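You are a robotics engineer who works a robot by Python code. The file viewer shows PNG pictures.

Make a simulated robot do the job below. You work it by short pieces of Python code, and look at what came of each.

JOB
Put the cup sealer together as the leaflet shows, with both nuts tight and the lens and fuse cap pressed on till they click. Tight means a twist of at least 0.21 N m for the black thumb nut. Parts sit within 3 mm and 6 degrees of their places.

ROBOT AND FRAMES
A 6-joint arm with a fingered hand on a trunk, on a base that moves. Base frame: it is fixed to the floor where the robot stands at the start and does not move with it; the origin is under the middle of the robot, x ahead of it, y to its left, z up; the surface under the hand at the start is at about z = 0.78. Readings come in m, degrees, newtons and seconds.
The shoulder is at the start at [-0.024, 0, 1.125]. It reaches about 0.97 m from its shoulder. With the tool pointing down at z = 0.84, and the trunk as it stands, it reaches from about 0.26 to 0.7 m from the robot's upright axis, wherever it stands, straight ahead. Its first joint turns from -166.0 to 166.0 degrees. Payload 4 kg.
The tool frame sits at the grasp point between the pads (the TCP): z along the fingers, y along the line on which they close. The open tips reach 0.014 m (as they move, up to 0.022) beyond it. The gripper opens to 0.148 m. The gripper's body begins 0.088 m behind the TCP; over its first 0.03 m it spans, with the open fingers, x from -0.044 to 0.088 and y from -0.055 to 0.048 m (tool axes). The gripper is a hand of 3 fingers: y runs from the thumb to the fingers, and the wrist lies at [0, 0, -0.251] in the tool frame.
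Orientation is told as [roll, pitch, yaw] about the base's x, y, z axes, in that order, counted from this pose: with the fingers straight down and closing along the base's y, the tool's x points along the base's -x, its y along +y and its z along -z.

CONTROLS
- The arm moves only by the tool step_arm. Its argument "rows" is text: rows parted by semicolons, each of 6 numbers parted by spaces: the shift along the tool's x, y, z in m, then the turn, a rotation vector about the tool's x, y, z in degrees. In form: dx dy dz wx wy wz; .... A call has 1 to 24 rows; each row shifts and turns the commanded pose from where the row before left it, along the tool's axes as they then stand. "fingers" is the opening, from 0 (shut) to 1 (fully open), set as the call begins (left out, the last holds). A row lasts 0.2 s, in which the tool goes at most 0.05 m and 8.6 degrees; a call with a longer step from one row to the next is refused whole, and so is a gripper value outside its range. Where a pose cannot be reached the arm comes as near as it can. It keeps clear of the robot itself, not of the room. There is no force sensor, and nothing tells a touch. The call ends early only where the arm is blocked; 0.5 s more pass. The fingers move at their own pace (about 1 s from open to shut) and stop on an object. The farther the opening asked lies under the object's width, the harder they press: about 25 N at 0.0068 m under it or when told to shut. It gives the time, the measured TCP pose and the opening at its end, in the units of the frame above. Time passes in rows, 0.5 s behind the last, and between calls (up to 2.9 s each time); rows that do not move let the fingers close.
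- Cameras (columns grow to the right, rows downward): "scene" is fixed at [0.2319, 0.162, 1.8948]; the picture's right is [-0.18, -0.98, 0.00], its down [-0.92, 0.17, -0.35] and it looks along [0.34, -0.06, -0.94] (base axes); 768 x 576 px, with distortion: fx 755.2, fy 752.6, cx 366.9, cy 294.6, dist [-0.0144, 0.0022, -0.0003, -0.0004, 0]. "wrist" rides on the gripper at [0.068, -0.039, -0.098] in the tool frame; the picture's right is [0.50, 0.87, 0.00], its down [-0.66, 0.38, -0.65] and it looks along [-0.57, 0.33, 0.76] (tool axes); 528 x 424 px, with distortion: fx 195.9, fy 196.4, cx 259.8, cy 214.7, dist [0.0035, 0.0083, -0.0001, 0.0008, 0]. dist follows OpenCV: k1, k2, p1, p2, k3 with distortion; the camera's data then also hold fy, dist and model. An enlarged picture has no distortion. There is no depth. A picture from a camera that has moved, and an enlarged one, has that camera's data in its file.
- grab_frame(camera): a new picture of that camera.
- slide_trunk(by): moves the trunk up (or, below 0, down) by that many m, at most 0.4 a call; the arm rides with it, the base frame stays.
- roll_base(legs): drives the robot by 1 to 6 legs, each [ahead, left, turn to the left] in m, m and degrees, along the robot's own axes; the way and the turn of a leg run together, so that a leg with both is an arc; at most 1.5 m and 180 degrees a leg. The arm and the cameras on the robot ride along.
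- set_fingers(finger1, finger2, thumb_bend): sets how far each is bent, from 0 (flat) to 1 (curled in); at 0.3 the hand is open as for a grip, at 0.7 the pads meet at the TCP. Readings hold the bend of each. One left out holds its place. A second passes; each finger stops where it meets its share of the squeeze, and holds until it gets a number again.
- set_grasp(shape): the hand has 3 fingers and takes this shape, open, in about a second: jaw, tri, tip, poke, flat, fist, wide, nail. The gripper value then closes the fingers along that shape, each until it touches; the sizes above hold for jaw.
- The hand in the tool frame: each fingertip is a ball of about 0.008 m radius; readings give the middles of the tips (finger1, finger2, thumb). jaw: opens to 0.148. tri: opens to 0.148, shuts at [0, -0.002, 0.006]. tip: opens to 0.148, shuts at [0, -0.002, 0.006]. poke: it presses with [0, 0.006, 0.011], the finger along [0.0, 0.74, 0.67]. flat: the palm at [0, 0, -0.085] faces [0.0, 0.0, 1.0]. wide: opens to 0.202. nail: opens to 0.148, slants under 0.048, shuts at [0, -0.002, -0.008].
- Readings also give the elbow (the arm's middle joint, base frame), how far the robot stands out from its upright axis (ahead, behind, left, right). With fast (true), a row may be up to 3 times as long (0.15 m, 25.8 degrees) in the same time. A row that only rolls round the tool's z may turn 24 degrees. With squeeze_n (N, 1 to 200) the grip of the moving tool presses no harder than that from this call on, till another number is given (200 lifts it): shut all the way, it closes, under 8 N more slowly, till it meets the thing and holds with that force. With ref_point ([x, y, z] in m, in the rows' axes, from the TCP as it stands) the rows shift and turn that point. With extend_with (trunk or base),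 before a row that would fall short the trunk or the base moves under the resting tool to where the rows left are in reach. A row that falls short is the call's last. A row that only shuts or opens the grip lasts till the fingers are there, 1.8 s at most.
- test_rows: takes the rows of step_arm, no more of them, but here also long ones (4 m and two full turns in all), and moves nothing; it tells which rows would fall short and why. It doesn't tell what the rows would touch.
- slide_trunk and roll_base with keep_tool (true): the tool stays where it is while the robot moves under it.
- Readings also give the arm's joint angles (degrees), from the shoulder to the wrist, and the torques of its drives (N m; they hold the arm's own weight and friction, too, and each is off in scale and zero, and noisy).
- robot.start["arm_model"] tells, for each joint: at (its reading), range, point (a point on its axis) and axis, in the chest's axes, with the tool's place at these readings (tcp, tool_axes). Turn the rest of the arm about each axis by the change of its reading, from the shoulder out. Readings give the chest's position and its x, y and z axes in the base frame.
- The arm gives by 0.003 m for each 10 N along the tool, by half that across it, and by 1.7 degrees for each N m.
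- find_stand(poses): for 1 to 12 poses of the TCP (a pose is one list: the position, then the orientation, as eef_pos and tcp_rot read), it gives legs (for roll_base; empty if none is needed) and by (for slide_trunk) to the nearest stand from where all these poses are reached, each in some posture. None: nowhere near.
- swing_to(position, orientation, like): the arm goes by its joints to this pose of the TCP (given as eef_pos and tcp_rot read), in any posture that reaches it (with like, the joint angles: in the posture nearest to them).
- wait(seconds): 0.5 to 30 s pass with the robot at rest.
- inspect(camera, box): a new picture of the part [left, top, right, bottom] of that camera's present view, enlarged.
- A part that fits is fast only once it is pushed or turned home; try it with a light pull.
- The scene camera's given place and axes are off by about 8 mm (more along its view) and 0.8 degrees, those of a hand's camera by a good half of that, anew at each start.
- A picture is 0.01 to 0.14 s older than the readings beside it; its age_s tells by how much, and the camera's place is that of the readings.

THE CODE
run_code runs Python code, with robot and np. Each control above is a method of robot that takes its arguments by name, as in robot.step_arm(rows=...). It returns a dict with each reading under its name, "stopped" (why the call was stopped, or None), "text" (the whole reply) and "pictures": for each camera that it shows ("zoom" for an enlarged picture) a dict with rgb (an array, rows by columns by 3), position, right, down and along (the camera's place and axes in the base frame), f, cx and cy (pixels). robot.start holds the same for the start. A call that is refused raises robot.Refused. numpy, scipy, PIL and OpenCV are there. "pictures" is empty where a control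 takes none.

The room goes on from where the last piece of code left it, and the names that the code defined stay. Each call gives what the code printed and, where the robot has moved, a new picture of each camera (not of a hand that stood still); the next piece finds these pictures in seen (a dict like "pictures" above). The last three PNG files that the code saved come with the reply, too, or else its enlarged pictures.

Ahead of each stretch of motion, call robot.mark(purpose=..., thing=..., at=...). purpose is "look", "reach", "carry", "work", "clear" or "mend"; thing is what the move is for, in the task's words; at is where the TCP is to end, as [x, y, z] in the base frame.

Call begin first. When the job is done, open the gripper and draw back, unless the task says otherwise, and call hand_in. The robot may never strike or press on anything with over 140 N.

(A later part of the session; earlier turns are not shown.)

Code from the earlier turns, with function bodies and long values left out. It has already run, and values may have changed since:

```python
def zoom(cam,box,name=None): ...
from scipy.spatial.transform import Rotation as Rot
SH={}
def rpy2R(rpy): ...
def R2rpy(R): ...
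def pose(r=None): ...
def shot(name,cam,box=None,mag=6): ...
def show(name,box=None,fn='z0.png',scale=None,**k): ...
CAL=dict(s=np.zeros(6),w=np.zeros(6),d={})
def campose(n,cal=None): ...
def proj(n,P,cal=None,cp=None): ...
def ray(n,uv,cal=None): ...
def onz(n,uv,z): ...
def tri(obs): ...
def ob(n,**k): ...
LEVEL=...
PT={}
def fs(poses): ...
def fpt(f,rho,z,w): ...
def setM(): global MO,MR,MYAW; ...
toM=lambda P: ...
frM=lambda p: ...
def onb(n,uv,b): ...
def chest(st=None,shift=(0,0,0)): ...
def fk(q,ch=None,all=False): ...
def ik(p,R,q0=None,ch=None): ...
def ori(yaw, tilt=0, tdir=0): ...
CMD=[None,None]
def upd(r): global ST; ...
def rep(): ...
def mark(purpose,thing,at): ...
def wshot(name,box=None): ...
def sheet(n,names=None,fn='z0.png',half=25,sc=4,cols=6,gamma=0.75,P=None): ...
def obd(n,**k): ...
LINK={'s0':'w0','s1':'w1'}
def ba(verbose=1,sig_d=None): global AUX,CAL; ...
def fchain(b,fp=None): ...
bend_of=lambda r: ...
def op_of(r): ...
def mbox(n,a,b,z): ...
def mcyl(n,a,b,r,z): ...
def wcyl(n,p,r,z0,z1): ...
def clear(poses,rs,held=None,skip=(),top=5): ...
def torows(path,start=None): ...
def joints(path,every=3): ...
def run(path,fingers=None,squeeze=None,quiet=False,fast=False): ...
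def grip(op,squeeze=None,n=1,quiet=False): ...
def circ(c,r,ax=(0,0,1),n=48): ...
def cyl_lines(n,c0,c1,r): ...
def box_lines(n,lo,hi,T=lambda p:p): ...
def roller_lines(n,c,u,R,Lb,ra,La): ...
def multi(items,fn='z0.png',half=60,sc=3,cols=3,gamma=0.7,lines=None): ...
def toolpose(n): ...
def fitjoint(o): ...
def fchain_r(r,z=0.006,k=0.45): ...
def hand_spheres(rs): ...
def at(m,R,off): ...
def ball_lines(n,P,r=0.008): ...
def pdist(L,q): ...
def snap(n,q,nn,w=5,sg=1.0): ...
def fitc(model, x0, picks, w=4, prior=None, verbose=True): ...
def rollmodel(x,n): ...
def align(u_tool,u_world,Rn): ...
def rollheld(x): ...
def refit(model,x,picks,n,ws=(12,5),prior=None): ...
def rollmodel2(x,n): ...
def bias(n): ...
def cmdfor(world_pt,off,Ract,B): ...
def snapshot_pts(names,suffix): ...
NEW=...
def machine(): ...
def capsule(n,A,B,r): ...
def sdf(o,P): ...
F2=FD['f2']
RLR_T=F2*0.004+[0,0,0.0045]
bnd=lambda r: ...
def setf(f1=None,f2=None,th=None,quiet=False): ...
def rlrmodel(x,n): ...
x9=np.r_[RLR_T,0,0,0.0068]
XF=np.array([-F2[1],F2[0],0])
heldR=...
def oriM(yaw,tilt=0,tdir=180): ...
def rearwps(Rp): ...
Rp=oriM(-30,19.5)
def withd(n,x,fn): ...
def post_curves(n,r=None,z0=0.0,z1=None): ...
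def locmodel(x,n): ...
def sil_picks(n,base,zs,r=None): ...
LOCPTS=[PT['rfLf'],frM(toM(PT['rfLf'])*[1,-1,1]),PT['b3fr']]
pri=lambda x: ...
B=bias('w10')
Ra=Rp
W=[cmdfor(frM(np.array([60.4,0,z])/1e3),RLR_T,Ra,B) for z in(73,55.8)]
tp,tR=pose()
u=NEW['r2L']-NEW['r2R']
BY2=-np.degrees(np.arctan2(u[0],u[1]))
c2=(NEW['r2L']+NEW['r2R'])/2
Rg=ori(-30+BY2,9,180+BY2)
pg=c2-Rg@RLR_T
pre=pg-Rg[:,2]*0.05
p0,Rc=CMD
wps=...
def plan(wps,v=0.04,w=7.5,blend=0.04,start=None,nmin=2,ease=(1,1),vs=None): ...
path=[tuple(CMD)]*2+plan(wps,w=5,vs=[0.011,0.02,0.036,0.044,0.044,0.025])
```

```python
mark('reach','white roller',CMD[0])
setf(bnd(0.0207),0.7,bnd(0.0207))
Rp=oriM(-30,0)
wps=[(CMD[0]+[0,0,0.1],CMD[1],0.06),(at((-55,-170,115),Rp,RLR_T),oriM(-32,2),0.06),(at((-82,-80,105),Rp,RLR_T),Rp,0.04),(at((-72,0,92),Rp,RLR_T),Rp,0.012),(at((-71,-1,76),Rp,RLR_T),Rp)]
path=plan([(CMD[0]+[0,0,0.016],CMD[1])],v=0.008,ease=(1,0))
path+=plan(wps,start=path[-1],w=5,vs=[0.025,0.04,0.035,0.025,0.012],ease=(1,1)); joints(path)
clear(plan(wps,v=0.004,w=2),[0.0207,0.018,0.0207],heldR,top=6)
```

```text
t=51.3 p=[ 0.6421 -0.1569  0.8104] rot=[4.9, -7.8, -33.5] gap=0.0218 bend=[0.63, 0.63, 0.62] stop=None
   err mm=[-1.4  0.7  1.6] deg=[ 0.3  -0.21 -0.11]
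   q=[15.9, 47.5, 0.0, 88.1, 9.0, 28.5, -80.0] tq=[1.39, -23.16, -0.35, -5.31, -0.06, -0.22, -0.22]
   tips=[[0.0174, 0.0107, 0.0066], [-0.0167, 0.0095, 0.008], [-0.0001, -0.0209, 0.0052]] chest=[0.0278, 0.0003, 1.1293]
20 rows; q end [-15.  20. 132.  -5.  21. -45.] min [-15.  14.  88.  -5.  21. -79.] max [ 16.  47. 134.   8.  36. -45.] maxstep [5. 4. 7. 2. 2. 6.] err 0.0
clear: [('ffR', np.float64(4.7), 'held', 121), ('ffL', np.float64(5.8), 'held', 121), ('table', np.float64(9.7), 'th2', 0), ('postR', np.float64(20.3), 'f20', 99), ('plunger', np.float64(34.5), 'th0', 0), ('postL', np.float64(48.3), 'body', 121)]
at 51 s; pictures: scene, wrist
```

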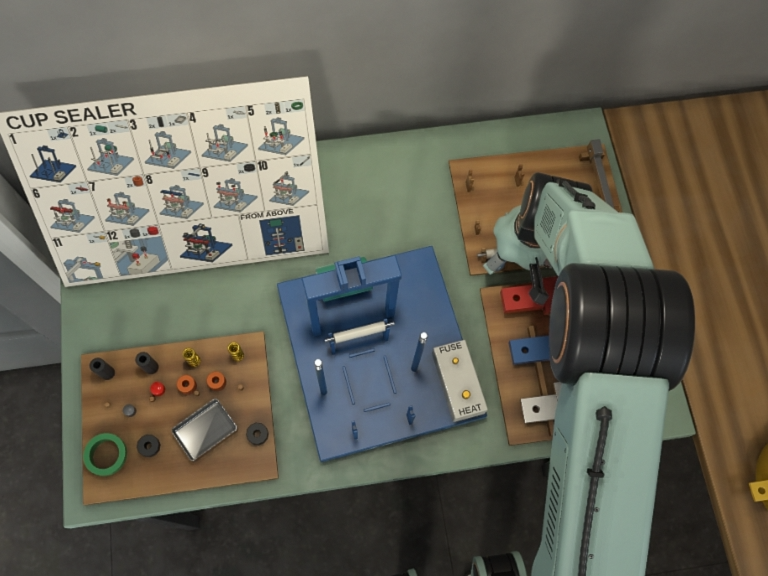

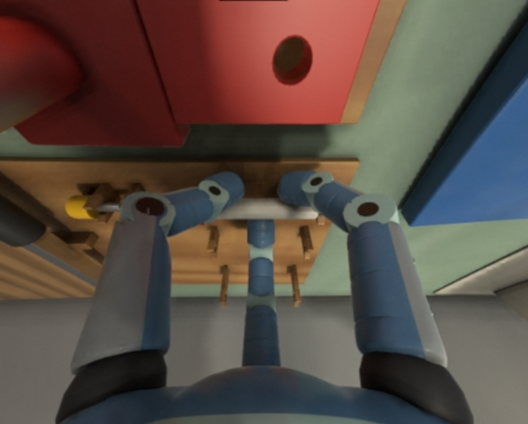

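```python
wps=[(CMD[0]+[0,0,0.018],CMD[1],0.006)]+wps
path=plan(wps,w=5,vs=[0.009,0.028,0.04,0.035,0.025,0.012]); joints(path)
mark('carry','white roller',at((-71.7,0,55.8),Rp,RLR_T))
run(path)
wshot('w13',[90,100,440,400]); SH['w13']['cmd']=tuple(CMD)
show('w13',[540,600,2640,2400],fn='z0.png',scale=0.5,gamma=0.6,lines=rlrmodel(x9,'w13')+post_curves('w13'))
sheet('w13',['fuse','heat','postL','postR','ffkL','ffkR','rfLf','b3fr'],'z1.png',half=50,sc=2,cols=5)
```

```text
19 rows; q end [-15.  20. 132.  -5.  21. -45.] min [-15.  14.  88.  -5.  21. -79.] max [ 16.  47. 134.   8.  36. -45.] maxstep [5. 4. 7. 2. 2. 6.] err 0.0
t=55.6 p=[0.4079 0.0918 0.8795] rot=[-0.1, -0.2, -25.4] gap=0.0207 bend=[0.63, 0.64, 0.62] stop=None
   err mm=[-0.3  0.3 -0.8] deg=[-0.18 -0.14 -0.08]
   q=[-14.8, 19.9, 0.0, 132.2, -5.9, 20.6, -44.3] tq=[0.55, -14.28, -0.45, -3.27, -0.02, -0.16, -0.26]
   tips=[[0.0181, 0.011, 0.0074], [-0.0145, 0.0092, 0.0087], [-0.0003, -0.0206, 0.0052]] chest=[0.0278, 0.0003, 1.1293]
w13 mount as told [ 0.0698 -0.0406 -0.0977] [-0.01  0.11  0.03]
at 56 s; pictures: scene, wrist, z0.png, z1.png
```

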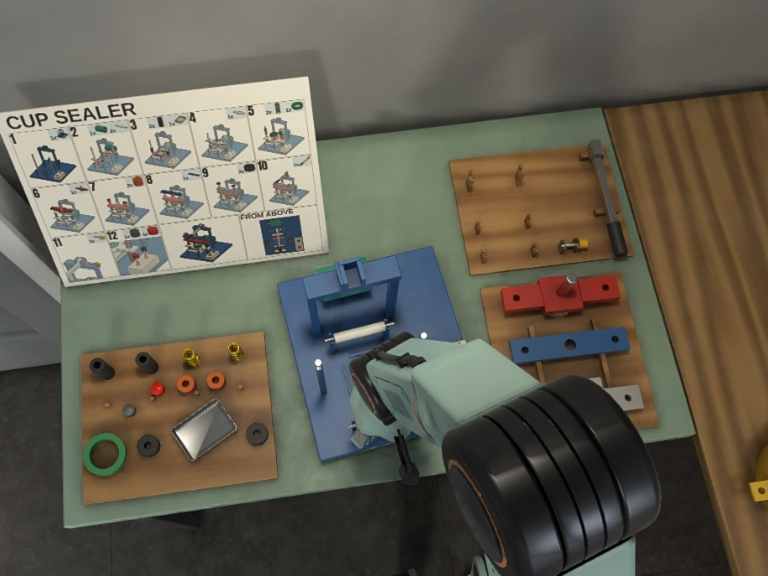

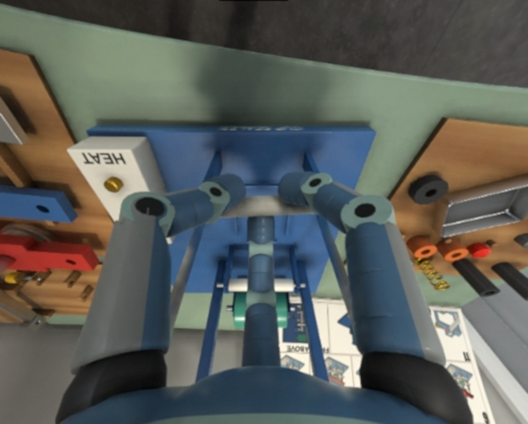

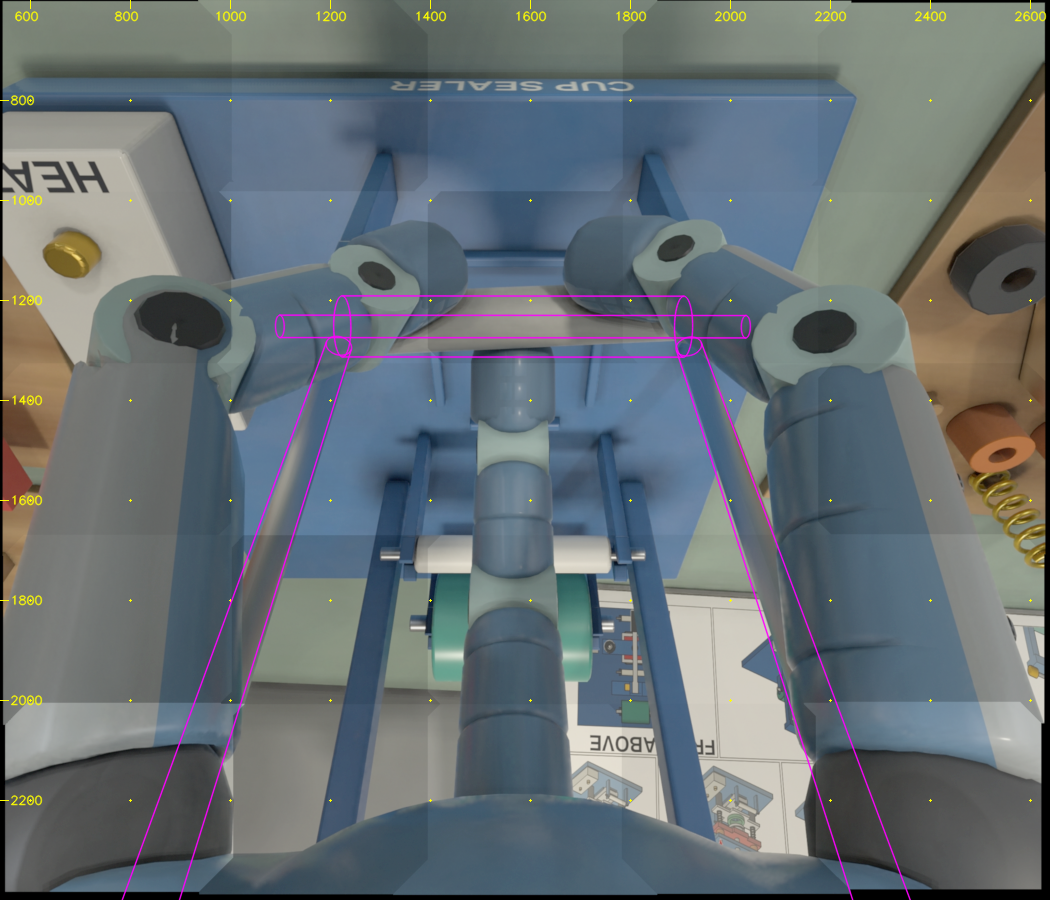

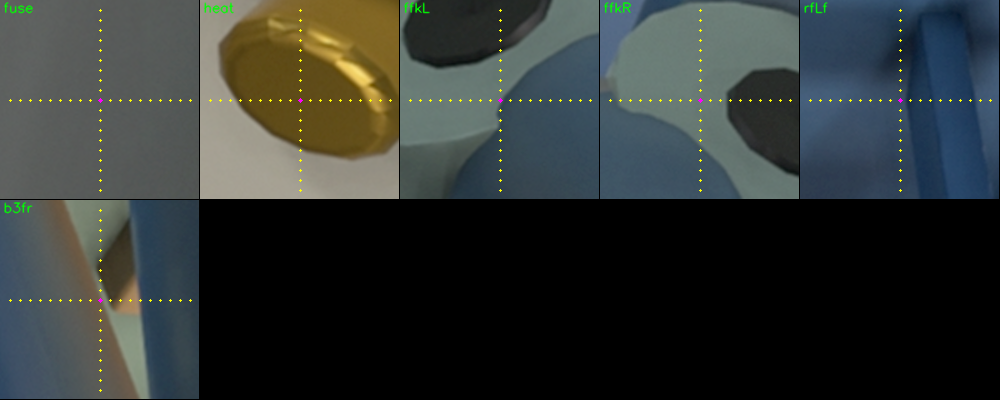

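```python
wshot('w13',[0,60,528,400]); SH['w13']['cmd']=tuple(CMD)
shot('s13','scene',[310,370,438,466]); LINK['s13']='w13'
show('s13',[2000,2400,2400,2750],fn='z0.png',scale=2.5,gamma=0.6,lines=rlrmodel(x9,'s13'))
show('w13',[1180,1080,2000,1400],fn='z1.png',scale=1.5,gamma=0.6)
multi([('w13',(1310,950)),('w13',(1845,950)),('w13',(2235,800)),('w13',(1385,1500)),('w13',(1745,1500)),('w13',(680,1110))],'z2.png',half=70,sc=2.6,gamma=0.5)
```

```text
w13 mount as told [ 0.0698 -0.0406 -0.0977] [-0.01  0.11  0.03]
at 56 s; pictures: z0.png, z1.png, z2.png
```

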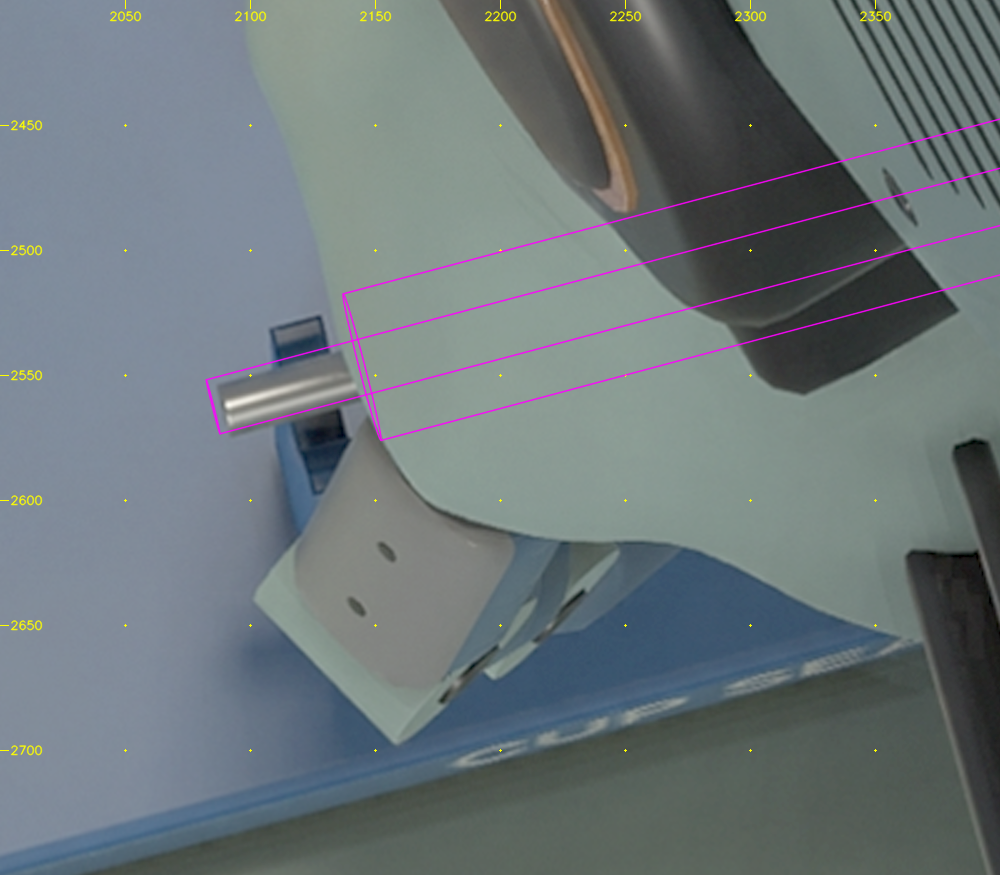

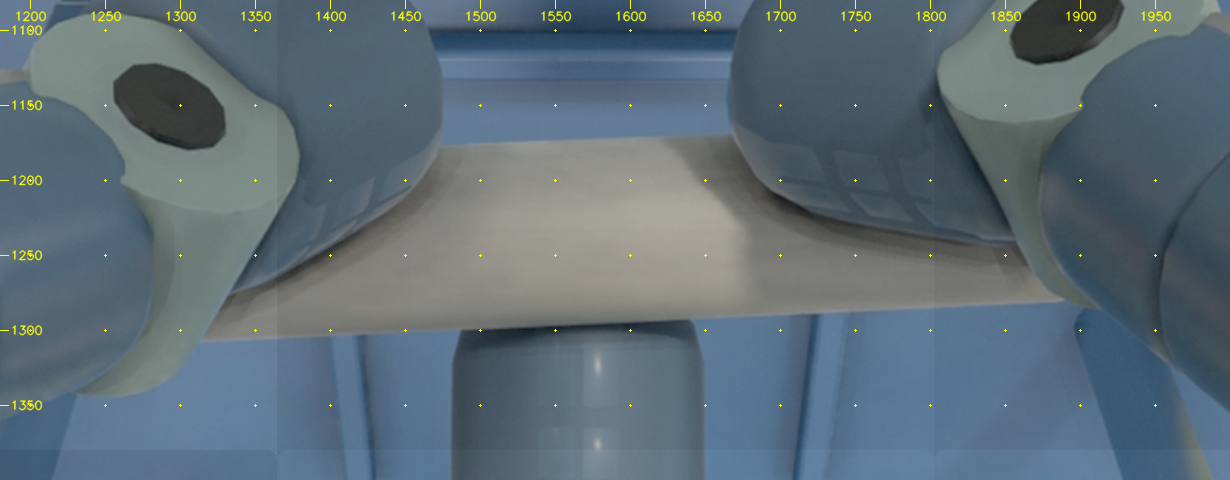

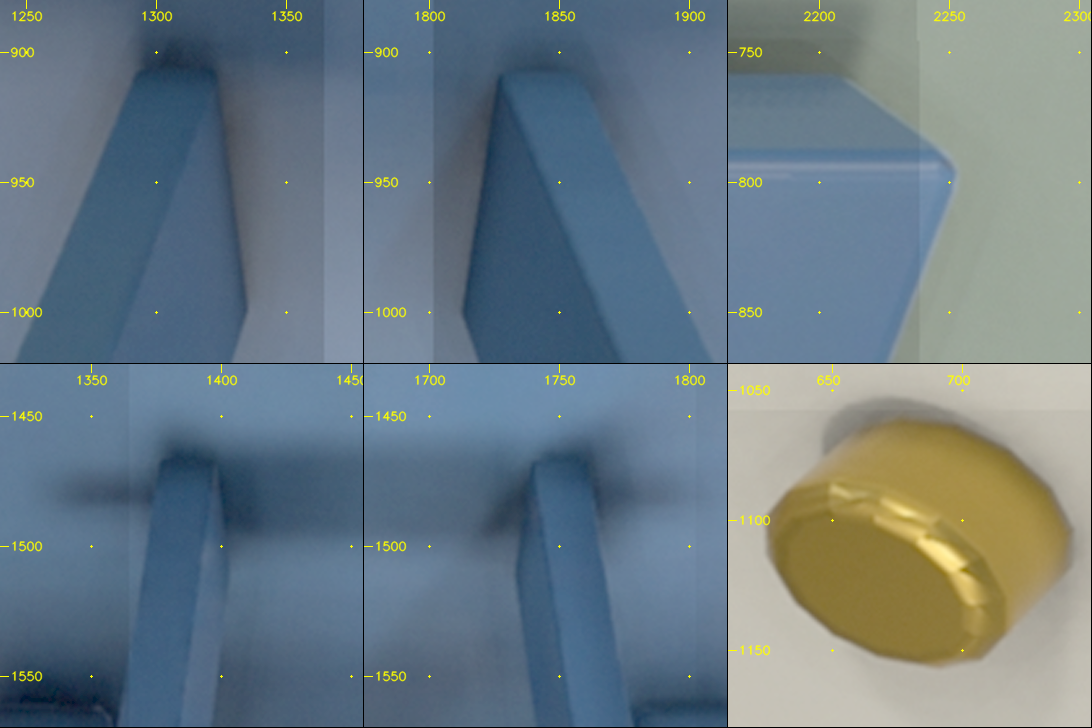

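```python
fm=lambda *p: frM(np.array(p,float)/1e3)
def locate(n,pts,posts=None,sp=0.0015,ws=(10,4)):
    global LOCPTS
    LOCPTS=[p for p,_ in pts]; x=np.r_[CAL['d'].get(n,np.zeros(6)),0.005]
    pri=lambda x:np.r_[x[:3]/sp,x[3:6]/np.radians(0.15),(x[6]-0.00495)/0.00005]
    pk=[(8+i,uv) for i,(_,uv) in enumerate(pts)]
    if pts: x=fitc(locmodel,x,[(n,i,q) for i,q in pk],w=0,prior=pri,verbose=not posts)
    if posts:
        pk+=withd(n,x,lambda:sil_picks(n,0,posts)); x,pk2=refit(locmodel,x,pk,n,ws=ws,prior=pri)
    CAL['d'][n]=x[:6]; B=bias(n); print('bias vs cmd',(B[0]*1e3).round(2),np.degrees(Rot.from_matrix(B[1]).as_rotvec()).round(2))
locate('w13',[(fm(-63.5,-39.2,0.4),(1335,1000)),(fm(-63.5,39.2,0.4),(1813,1000)),(fm(68.6,-39.2,0.4),(1403,1508)),(fm(68.6,39.2,0.4),(1733,1510)),(PT['heat'],(669,1127)),(PT['bsnl'],(2252,793))],posts=[[30,50,70],[30,50,70]])
def rlr2(x,n): 
    M=rlrmodel(x,n); tp,tR=toolpose(n); u=XF+x[3]*F2+x[4]*np.array([0,0,1.]); u/=np.linalg.norm(u)
    return M+[proj(n,tp+tR@(x[:3]-u*0.052))[None]]
M=rlr2(x9,'w13'); top,bot=(2,3) if M[2][0,1]<M[3][0,1] else (3,2)
M=rlr2(x9,'s13'); t2,b2=(6,7) if M[6][0,1]<M[7][0,1] else (7,6); print(M[8])
pk=[('w13',top,q) for q in[(1490,1176),(1560,1173),(1650,1171)]]+[('w13',bot,q) for q in[(1330,1306),(1450,1300),(1690,1291),(1780,1286),(1870,1281)]]+[('s13',8,(2089,2564.5)),('s13',t2,(2130,2543)),('s13',b2,(2138,2562))]
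x13=fitc(rlr2,x9,pk,w=3,prior=lambda x:np.r_[(x[5]-0.00687)/0.0001,(x[3]-0)/0.015,(x[:3]@F2-0.0032)/0.001])
tp,tR=toolpose('w13'); u=XF+x13[3]*F2+x13[4]*np.array([0,0,1.]); u/=np.linalg.norm(u)
print(toM(tp+tR@x13[:3])*1e3,(tR@u)@MR)
```

```text
fit [ 0.17 -0.81  0.1   1.68 -1.16 -0.69  4.96] sd [0.11 0.16 0.14 1.24 1.34 1.11 0.04] 
  res [-1.1 -0.3 -1.2 -0.2  0.6  0.9  0.4 -1.   0.4 -0.2 -0.   4.3  0.5  1.3  0.8  1.5  0.5 -1.7 -0.8 -0.2 -0.3 -0.2 -0.  -0.2  0.1 -0.5  0.1  0.6 -0.4 -0.3  0.2]
bias vs cmd [-0.14 -0.55 -0.68] [-0.08 -0.2  -0.12]
[[2088.3549 2560.8651]]
fit [ -3.47   2.03   7.68 -10.34 -82.57   6.96] sd [ 0.64  0.35  0.87 14.49 17.25  0.07] 
  res [ 0.3  0.6 -0.4 -0.5  0.3 -0.2 -0.1  0.1 -0.1 -0.6  0.1 -3.1  0.9 -0.7  0.8]
[-71.1377  -1.5407  72.1525] [-0.0126 -0.9964  0.0839]
at 56 s; pictures: none, as the robot has not moved
```

```python
B=bias('w13'); Ra=align(u,-MR[:,1],tR)
W=[cmdfor(fm(-71.7,0,z),x13[:3],Ra,B) for z in(72.5,56)]
mark('carry','white roller',W[1][0])
run(plan([W[0]],v=0.003,w=2.2,ease=(1,0))+plan([W[1]],start=W[0],v=0.005))
shot('s14','scene',[310,370,438,466])
show('s14',[2000,2400,2400,2750],fn='z0.png',scale=2.0,gamma=0.6,lines=roller_lines('s14',fm(-71.7,0,55.5),MR[:,1],0.0068,0.076,0.0025,0.104))
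wshot('w14',[170,130,350,260])
show('w14',[1020,780,2100,1560],fn='z1.png',scale=1,gamma=0.6,lines=rlrmodel(x13,'w14'))
```

```text
t=57.5 p=[0.408  0.0931 0.8655] rot=[4.3, 2.3, -24.8] gap=0.0207 bend=[0.63, 0.64, 0.62] stop=None
   err mm=[0.4 0.8 1.4] deg=[ 0.07 -0.13 -0.28]
   q=[-11.5, 22.3, 0.0, 132.7, 11.1, 17.2, -64.4] tq=[0.32, -15.57, -0.4, -3.21, -0.07, -0.24, -0.23]
   tips=[[0.0181, 0.011, 0.0074], [-0.0145, 0.0092, 0.0087], [-0.0003, -0.0206, 0.0052]] chest=[0.0279, 0.0003, 1.1293]
w14 mount as told [ 0.0689 -0.0401 -0.0962] [ 0.09  0.03 -0.14]
at 58 s; pictures: scene, wrist, z0.png, z1.png
```

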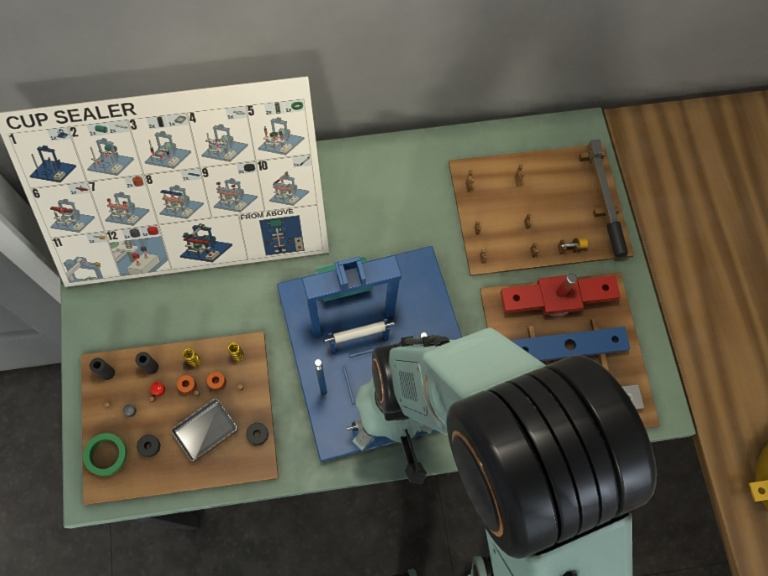

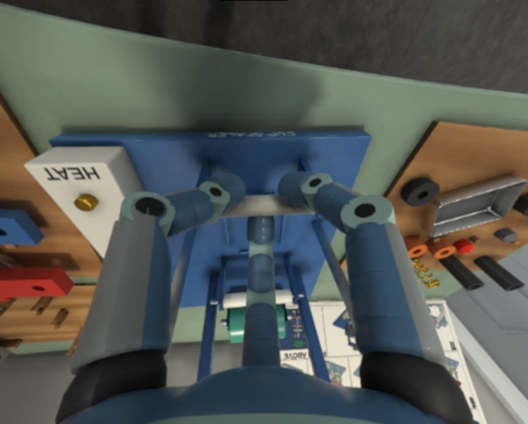

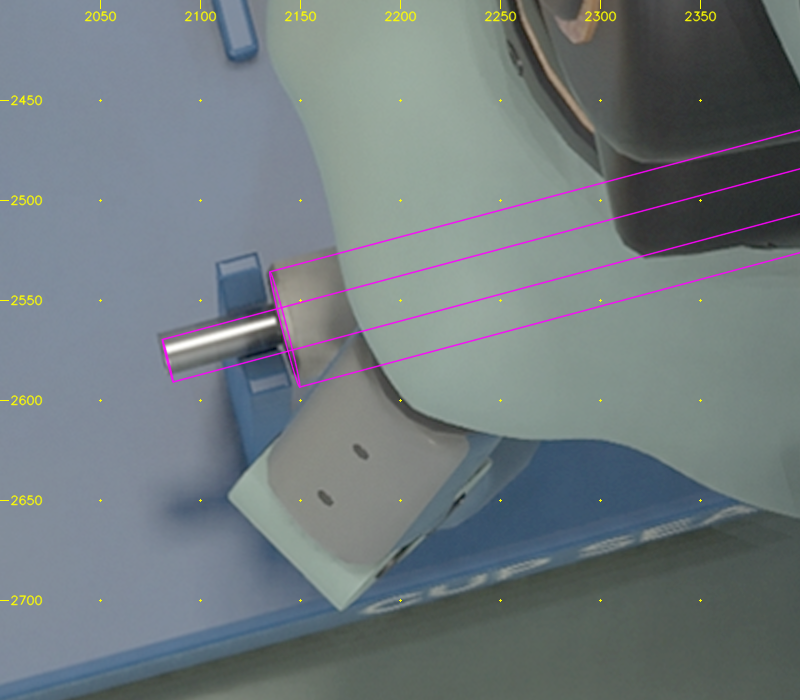

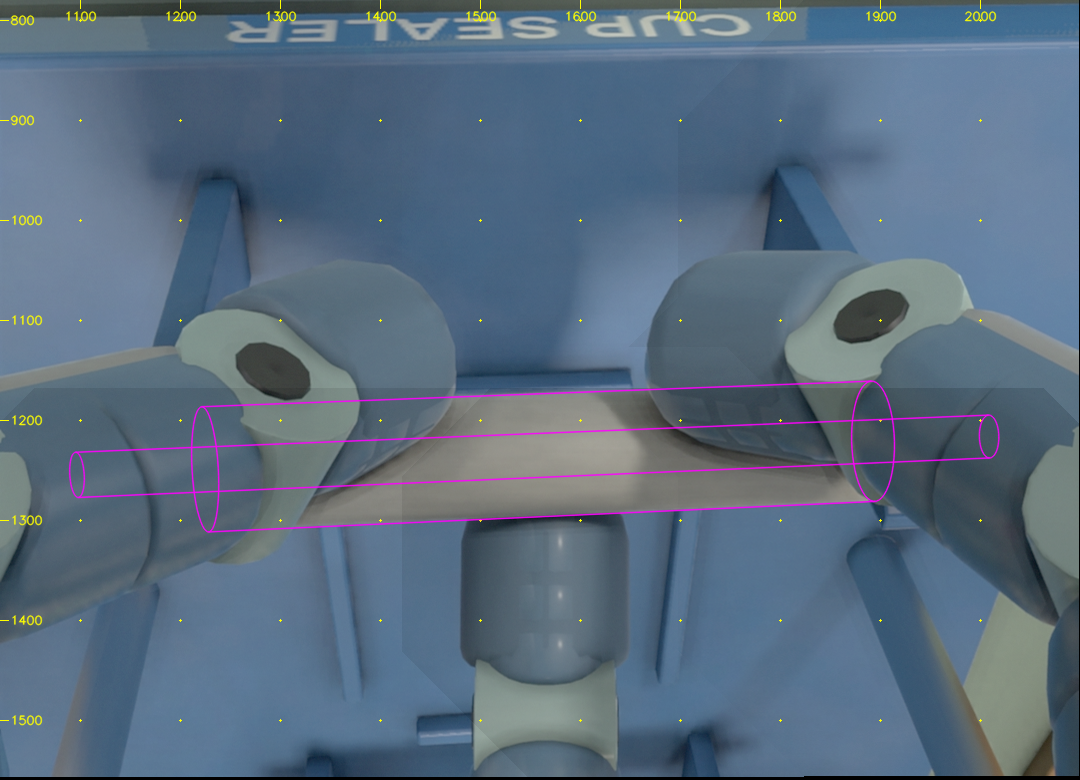

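```python
show('w13',[2380,980,3160,1860],fn='z0.png',scale=1.25,gamma=0.55)
show('s0',[1000,2370,1640,2800],fn='z1.png',scale=1.8,gamma=0.6)
show('s0',[500,2030,1500,2530],fn='z2.png',scale=1.25,gamma=0.6)
```

```text
at 58 s; pictures: z0.png, z1.png, z2.png
```

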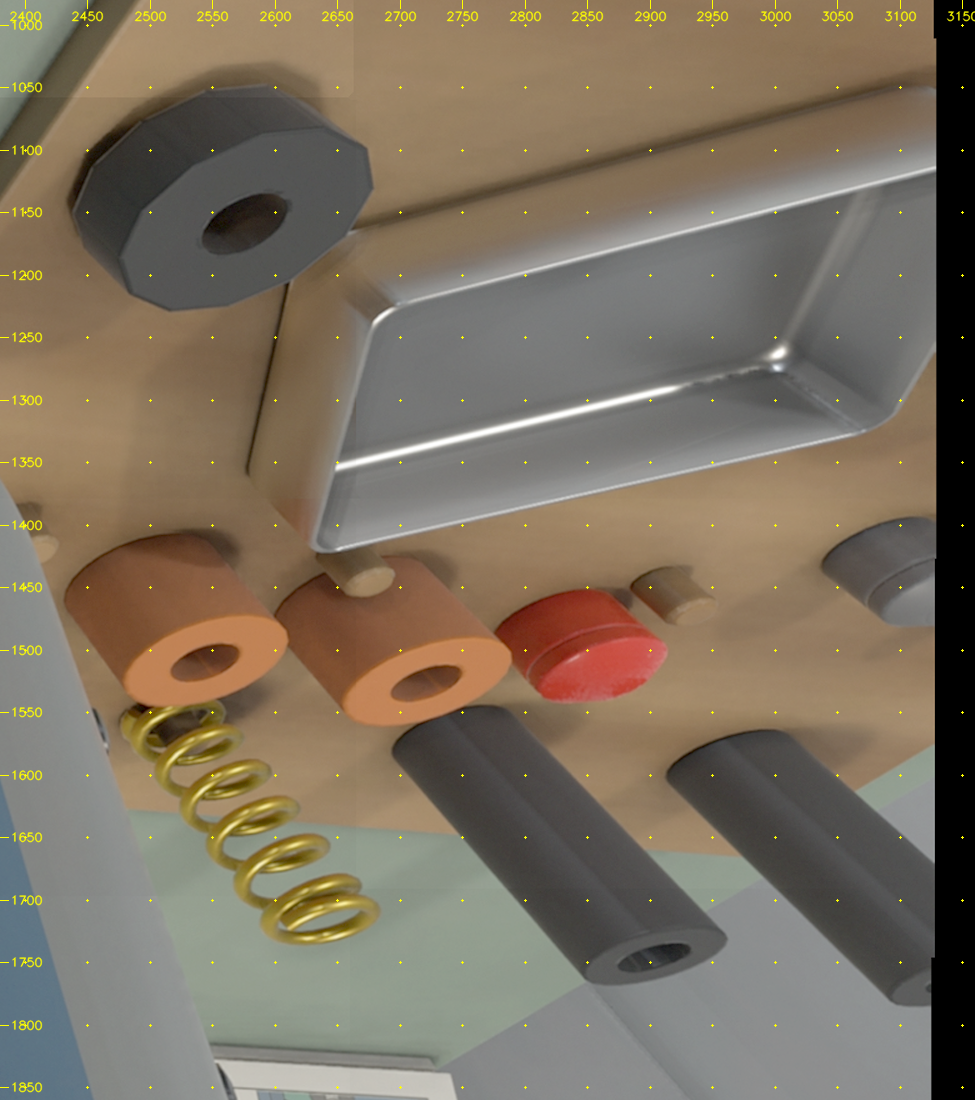

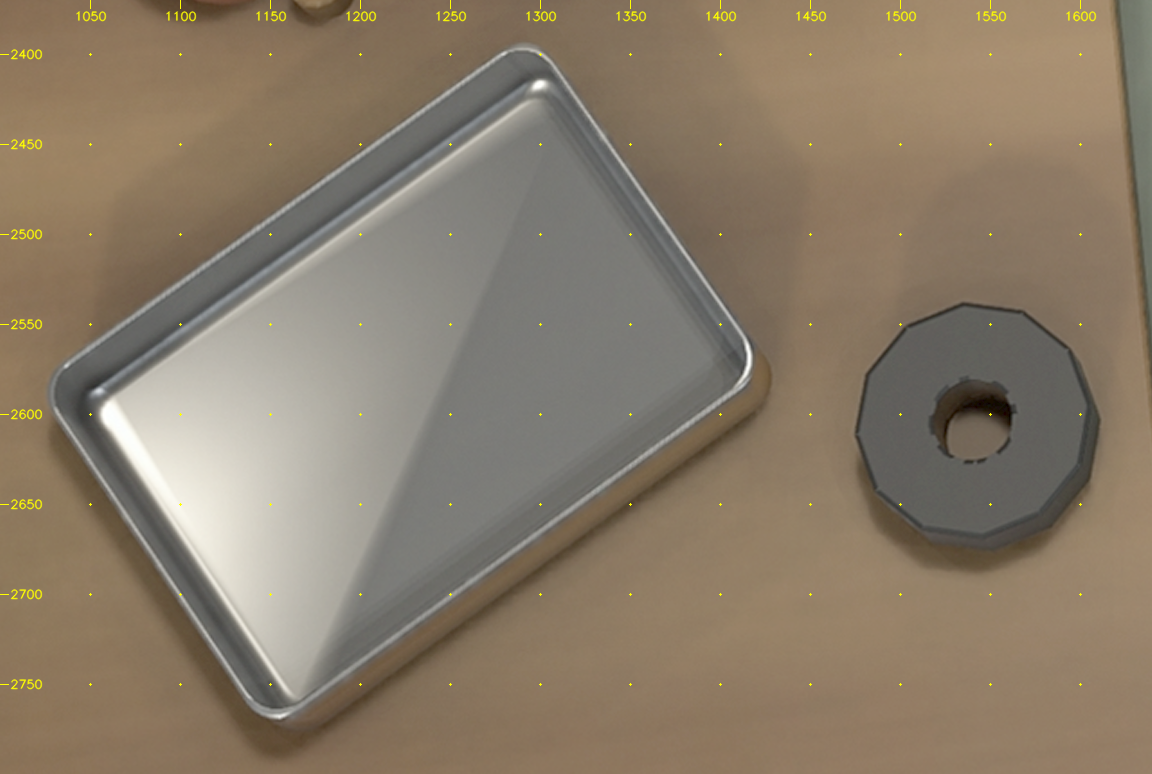

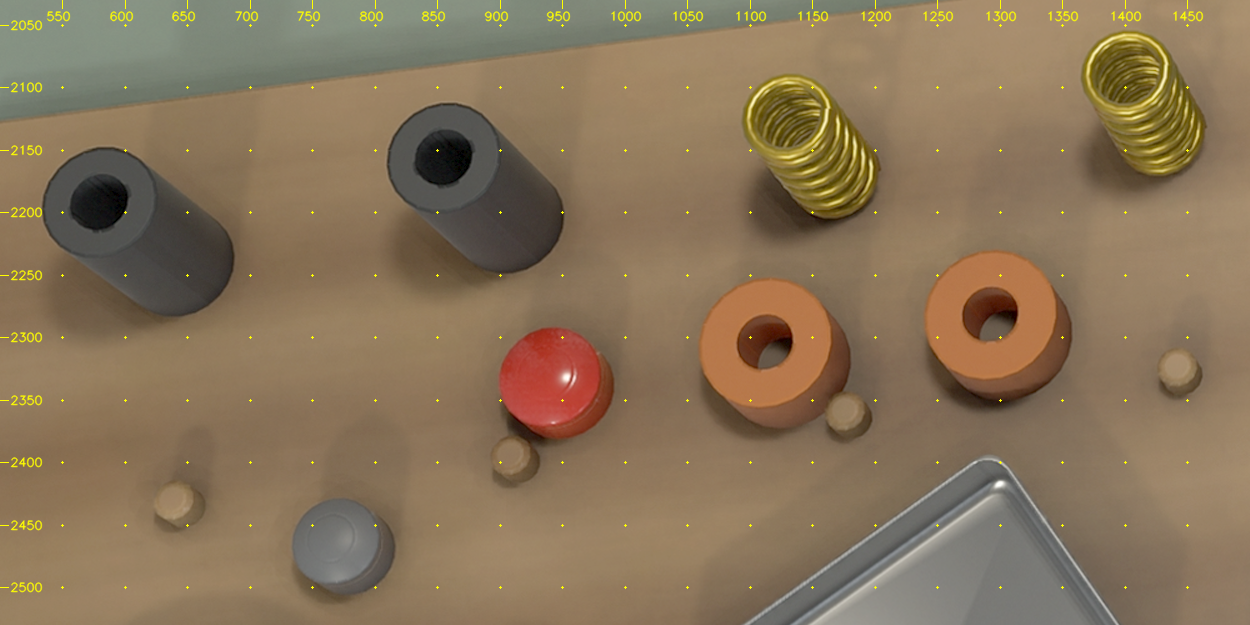

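```python
ob('s0',nutR=(1540,2603),spc1=(1292,2282),spc2=(1112,2304),slv1=(855,2156),slv2=(580,2192),sprL=(1129,2122),sprR=(1400,2086),lens=(940,2332),peg2=(1175,2359),nutL=(884,2677))
ob('w13',nutR=(2576,1159),spc1=(2544,1510),spc2=(2721,1526),slv1=(2903,1746),sprL=(2636,1715),lens=(2862,1514),peg2=(2674,1442),heat=(669,1127),rfLf=(1733,1510))
LEVEL+= [['nutR','nutL'],['spc1','spc2'],['slv1','slv2'],['sprL','sprR']]
sheet('w13',['barL','redL','plun','b1nl','b3nr','pc3','pl2','pl1','lfB'],'z1.png',half=50,sc=2,cols=5)
ba(); machine()
ZB=PT['b1nl'][2]
for a in 'nutR nutL spc1 spc2 slv1 slv2 sprL sprR lens peg2'.split(): print(a,PT[a],round((PT[a][2]-ZB)*1e3,1))
def rrect(c,yaw,L,W,r=0.005):
    Rz=Rot.from_euler('z',yaw).as_matrix(); P=[]
    for k,(sx,sy) in enumerate([(1,1),(-1,1),(-1,-1),(1,-1)]):
        for t in np.linspace(k*np.pi/2,(k+1)*np.pi/2,6): P.append([sx*(L/2-r)+r*np.cos(t),sy*(W/2-r)+r*np.sin(t),0])
    P.append(P[0]); return np.asarray(c)+np.array(P)@Rz.T
traym=lambda x,n:[proj(n,rrect(x[:3],x[3],x[4],x[5]))]
pk=[('s0',0,q) for q in[(1100,2526),(1200,2454),(1260,2411),(1340,2449),(1390,2520),(1350,2630),(1250,2702),(1190,2746),(1110,2718),(1060,2645)]]+[('w13',0,q) for q in[(2750,1210),(2900,1172),(3050,1134),(2660,1298),(2640,1378),(2750,1396),(2900,1362),(3040,1331),(3115,1283)]]
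c=onz('s0',(1222,2581),ZB+0.016)
xt=fitc(traym,np.r_[c,np.radians(-62),0.08,0.055],pk,w=0); print(np.degrees(xt[3]),xt[2]-ZB)
show('s0',[1000,2370,1460,2800],fn='z0.png',scale=1.8,gamma=0.6,lines=traym(xt,'s0')+traym(xt-[0,0,xt[2]-ZB,0,0,0],'s0'))
show('s0',[2030,2070,2420,2500],fn='z2.png',scale=2,gamma=0.6,lines=[proj('s0',rrect(fm(0,0,4),np.radians(MYAW),xt[4],xt[5]))])
```

```text
scene [-3.1 -0.9 10.7] [-0.47  0.78 -0.17] sd [1.4 1.8 2.1] [0.08 0.08 0.07]
wrist [ 67.6 -40.2 -97.5] [-0.02  0.13 -0.09] sd [0.3 0.3 1.8] [0.07 0.07 0.07]
aux [ 0.0779 -0.0168  0.0663 -0.0478  0.0084  0.0086] hand res 1.3
w0 [-0.1 -0.6  0.2] [ 0.02 -0.01  0.03]
w1 [ 0.2  0.  -0.5] [ 0.03 -0.    0.06]
w13 [ 0.1 -0.3  0. ] [ 0.01 -0.01 -0.05]
w2 [0.2 0.1 0. ] [0.02 0.01 0.03]
w3 [-0.4  0.7  0.5] [-0.01 -0.   -0.01]
w4 [0.1 0.4 0.3] [ 0.07 -0.04 -0.05]
w6 [-0.1 -0.2 -0.7] [-0.09  0.09 -0.12]
MO [0.4828 0.0989 0.7996] 4.679087195702494 postR sd [0.4 0.6 1.9] span 0.1398279616063232 board 0.7852513516979666
nutR [0.434  0.2745 0.8031] 17.8
nutL [0.4447 0.4318 0.8031] 17.8
spc1 [0.5226 0.3236 0.8081] 22.8
spc2 [0.5249 0.3677 0.8081] 22.8
slv1 [0.5644 0.4195 0.8381] 52.9
slv2 [0.5671 0.4853 0.8381] 52.9
sprL [0.562  0.3541 0.8348] 49.6
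sprR [0.5593 0.2881 0.8348] 49.6
lens [0.5276 0.4119 0.7997] 14.4
peg2 [0.5116 0.3563 0.7951] 9.8
fit [  453.08   348.79   805.7  -1096.49    79.56    57.29] sd [0.1  0.14 0.13 3.83 0.19 0.18] 
  res [ 0.8  0.8  0.7  1.6  1.2  1.  -0.2 -0.3 -0.3 -0.1  0.7 -0.1 -0.9 -0.6 -1.6 -1.2 -1.4 -1.   0.3]
-62.82400969112541 0.020450838354205247
at 58 s; pictures: z1.png, z0.png, z2.png
```

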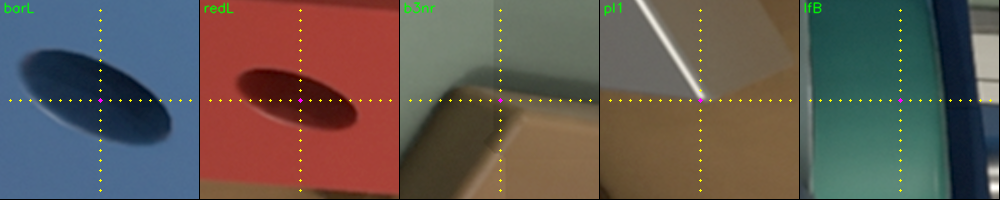

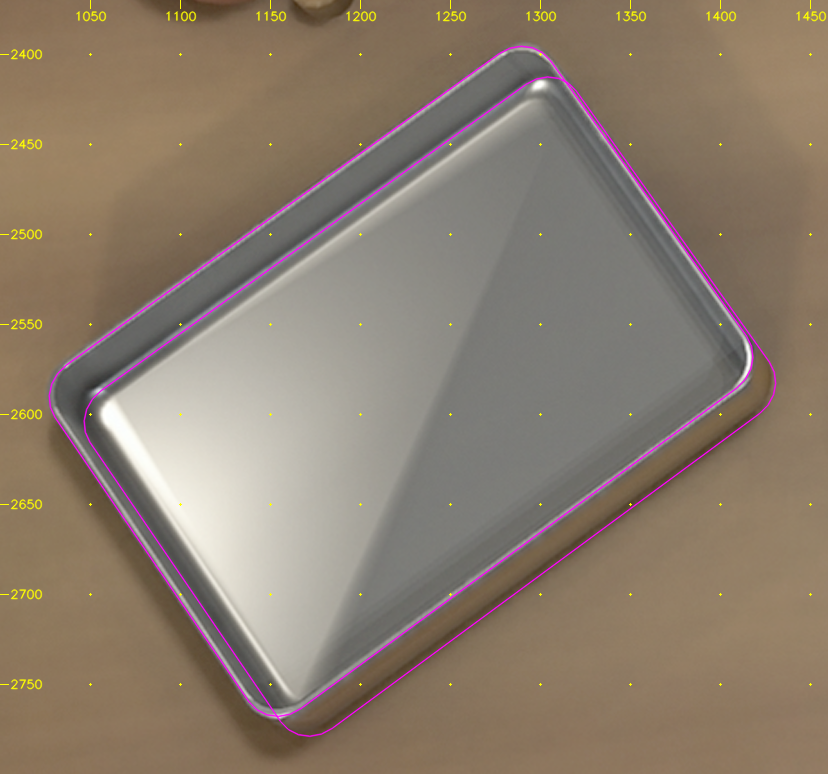

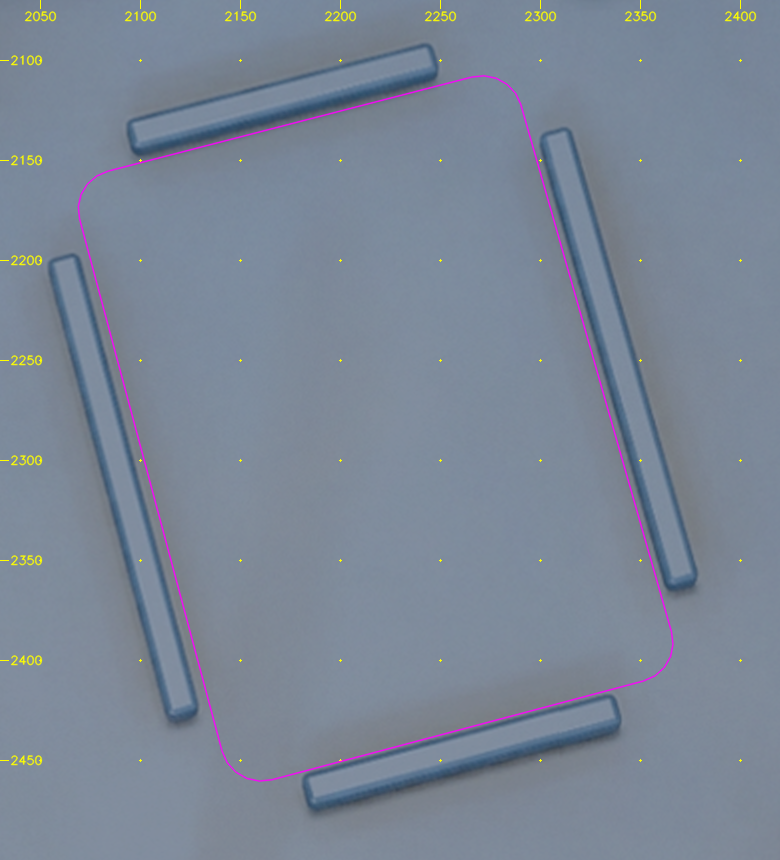

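```python
capsule('rfront',fm(-71.7,-50,55.5),fm(-71.7,50,55.5),0.007)
for a,r in dict(slv1=0.0105,slv2=0.0105,sprL=0.009,sprR=0.009,spc1=0.013,spc2=0.013,nutR=0.017,nutL=0.017,lens=0.01).items(): wcyl(a,PT[a],r,ZB,PT[a][2])
def held_tray(Rh,c_tool,yawdir):
    P=np.vstack([rrect([0,0,z],yawdir,0.078,0.056) for z in(-0.011,0.007)]); return np.c_[c_tool+P@Rh,np.full(len(P),0.001)]
TRAY_T=np.array([0,0.021,0.006])   # tray's axis at pinch height, in the tool frame
TP=0.012
Rp=oriM(-90,11,0)
ty=np.degrees(xt[3]); Rg=ori(-90+ty,11,ty); cg=np.r_[xt[:2],ZB+TP+0.0005]; pg=cg-Rg@TRAY_T; pre=pg+[0,0,0.04]
clear([(at((0,0,z),Rp,TRAY_T),Rp) for z in range(200,11,-4)],[0.042,0.042,0.0],held_tray(Rp,TRAY_T,np.radians(MYAW)),top=8)
clear([(at((0,0,z),Rp,TRAY_T),Rp) for z in range(200,11,-4)],[0.049,0.049,0.0],top=5)
clear([(pg,Rg)],[0.052,0.052,0.0],top=4)
p0,Rc=CMD
w1=[(p0+[0,0,0.03],Rc)]
w2=[(at((-85,60,125),Rc,RLR_T),oriM(-45,0),0.05),(at((-75,170,110),Rc,RLR_T),ori(-105,4,ty),0.05),(pre,Rg)]
path=plan(w2,start=w1[0],v=0.035,w=8.3); joints(path)
clear(plan(w1,v=0.004)+plan(w2,start=w1[0],v=0.004,w=2),0.052,top=6)
clear(plan(w1,v=0.004),0.031,top=3)
```

```text
clear: [('base', np.float64(0.0), 'held', 47), ('postL', np.float64(10.0), 'f11', 15), ('postR', np.float64(10.0), 'f21', 15), ('rrear', np.float64(13.4), 'held', 38), ('table', np.float64(14.4), 'held', 47), ('clevis', np.float64(15.0), 'wrist', 47), ('rfR', np.float64(18.1), 'held', 31), ('rfL', np.float64(18.1), 'held', 31)]
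clear: [('base', np.float64(3.3), 'f12', 47), ('postL', np.float64(7.8), 'f11', 11), ('postR', np.float64(7.8), 'f21', 11), ('clevis', np.float64(15.0), 'wrist', 47), ('table', np.float64(17.7), 'f12', 47)]
clear: [('spc2', np.float64(-0.2), 'f12', 0), ('table', np.float64(3.5), 'f12', 0), ('spc1', np.float64(19.3), 'f11', 0), ('nutR', np.float64(20.5), 'f21', 0)]
18 rows; q end [-38.  40. 100.  11.  33.  91.] min [-38.  14. 100.  -5.  23. -52.] max [-14.  40. 133.  11.  33.  91.] maxstep [ 5.  3.  3.  6.  2. 17.] err 0.0
clear: [('ffR', np.float64(13.0), 'th2', 0), ('ffL', np.float64(14.1), 'f12', 0), ('rfront', np.float64(14.3), 'th2', 0), ('postL', np.float64(20.0), 'f20', 33), ('spc2', np.float64(25.2), 'f12', 90), ('spc1', np.float64(38.5), 'f12', 90)]
clear: [('rfront', np.float64(4.2), 'th2', 0), ('ffR', np.float64(5.6), 'th2', 0), ('ffL', np.float64(6.9), 'f12', 0)]
at 58 s; pictures: none, as the robot has not moved
```

```python
wcyl('peg2',PT['peg2'],0.0045,ZB,PT['peg2'][2])
TP=0.0135; cg=np.r_[xt[:2],ZB+TP]; pg=cg-Rg@TRAY_T; pre=pg+[0,0,0.04]
clear([(pg,Rg)],[0.0475,0.0475,0.0],top=4)
w2[-1]=(pre,Rg)
mark('clear','white roller',w1[0][0])
run([tuple(CMD)]*2+plan(w1,v=0.012,ease=(1,0)),fingers=op_of(0.031),quiet=True)
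mark('reach','drip tray',pg)
run(plan(w2,v=0.035,w=8.3),fingers=op_of(0.0475),squeeze=20)
wshot('w15',[40,0,500,330])
show('w15',[240,0,3000,1980],fn='z0.png',scale=0.42,gamma=0.7,lines=traym(xt,'w15'))
shot('s15','scene',[310,370,438,466])
show('s15',[2030,2380,2580,2680],fn='z1.png',scale=1.8,gamma=0.7,lines=roller_lines('s15',fm(-71.7,0,55.5),MR[:,1],0.0068,0.076,0.0025,0.104))
sheet('w15',['nutR','nutL','spc1','spc2','lens','peg2','slv1','slv2','sprL','sprR','b3nr','b3nl','bsnl','heat'],'z2.png',half=50,sc=2,cols=5)
```

```text
clear: [('spc2', np.float64(3.3), 'f12', 0), ('table', np.float64(5.0), 'f12', 0), ('peg2', np.float64(7.2), 'f12', 0), ('spc1', np.float64(21.0), 'f11', 0)]
t=63.2 p=[0.4432 0.3669 0.849 ] rot=[-10.9, 0.0, -152.8] gap=0.0788 bend=[0.49, 0.49, 0.48] stop=None
   err mm=[-1.   0.8  0.3] deg=[-0.09 -0.05  0.02]
   q=[-38.4, 39.9, 0.0, 99.7, 11.1, 32.8, 91.7] tq=[-1.41, -20.64, -0.52, -5.07, -0.04, -0.08, -0.22]
   tips=[[0.0412, 0.0241, 0.0065], [-0.0412, 0.0243, 0.0061], [-0.0004, -0.0467, 0.0057]] chest=[0.0278, 0.0003, 1.1293]
w15 mount as told [ 0.0671 -0.0401 -0.0967] [ 0.01 -0.04  0.04]
at 63 s; pictures: scene, wrist, z0.png, z1.png, z2.png
```

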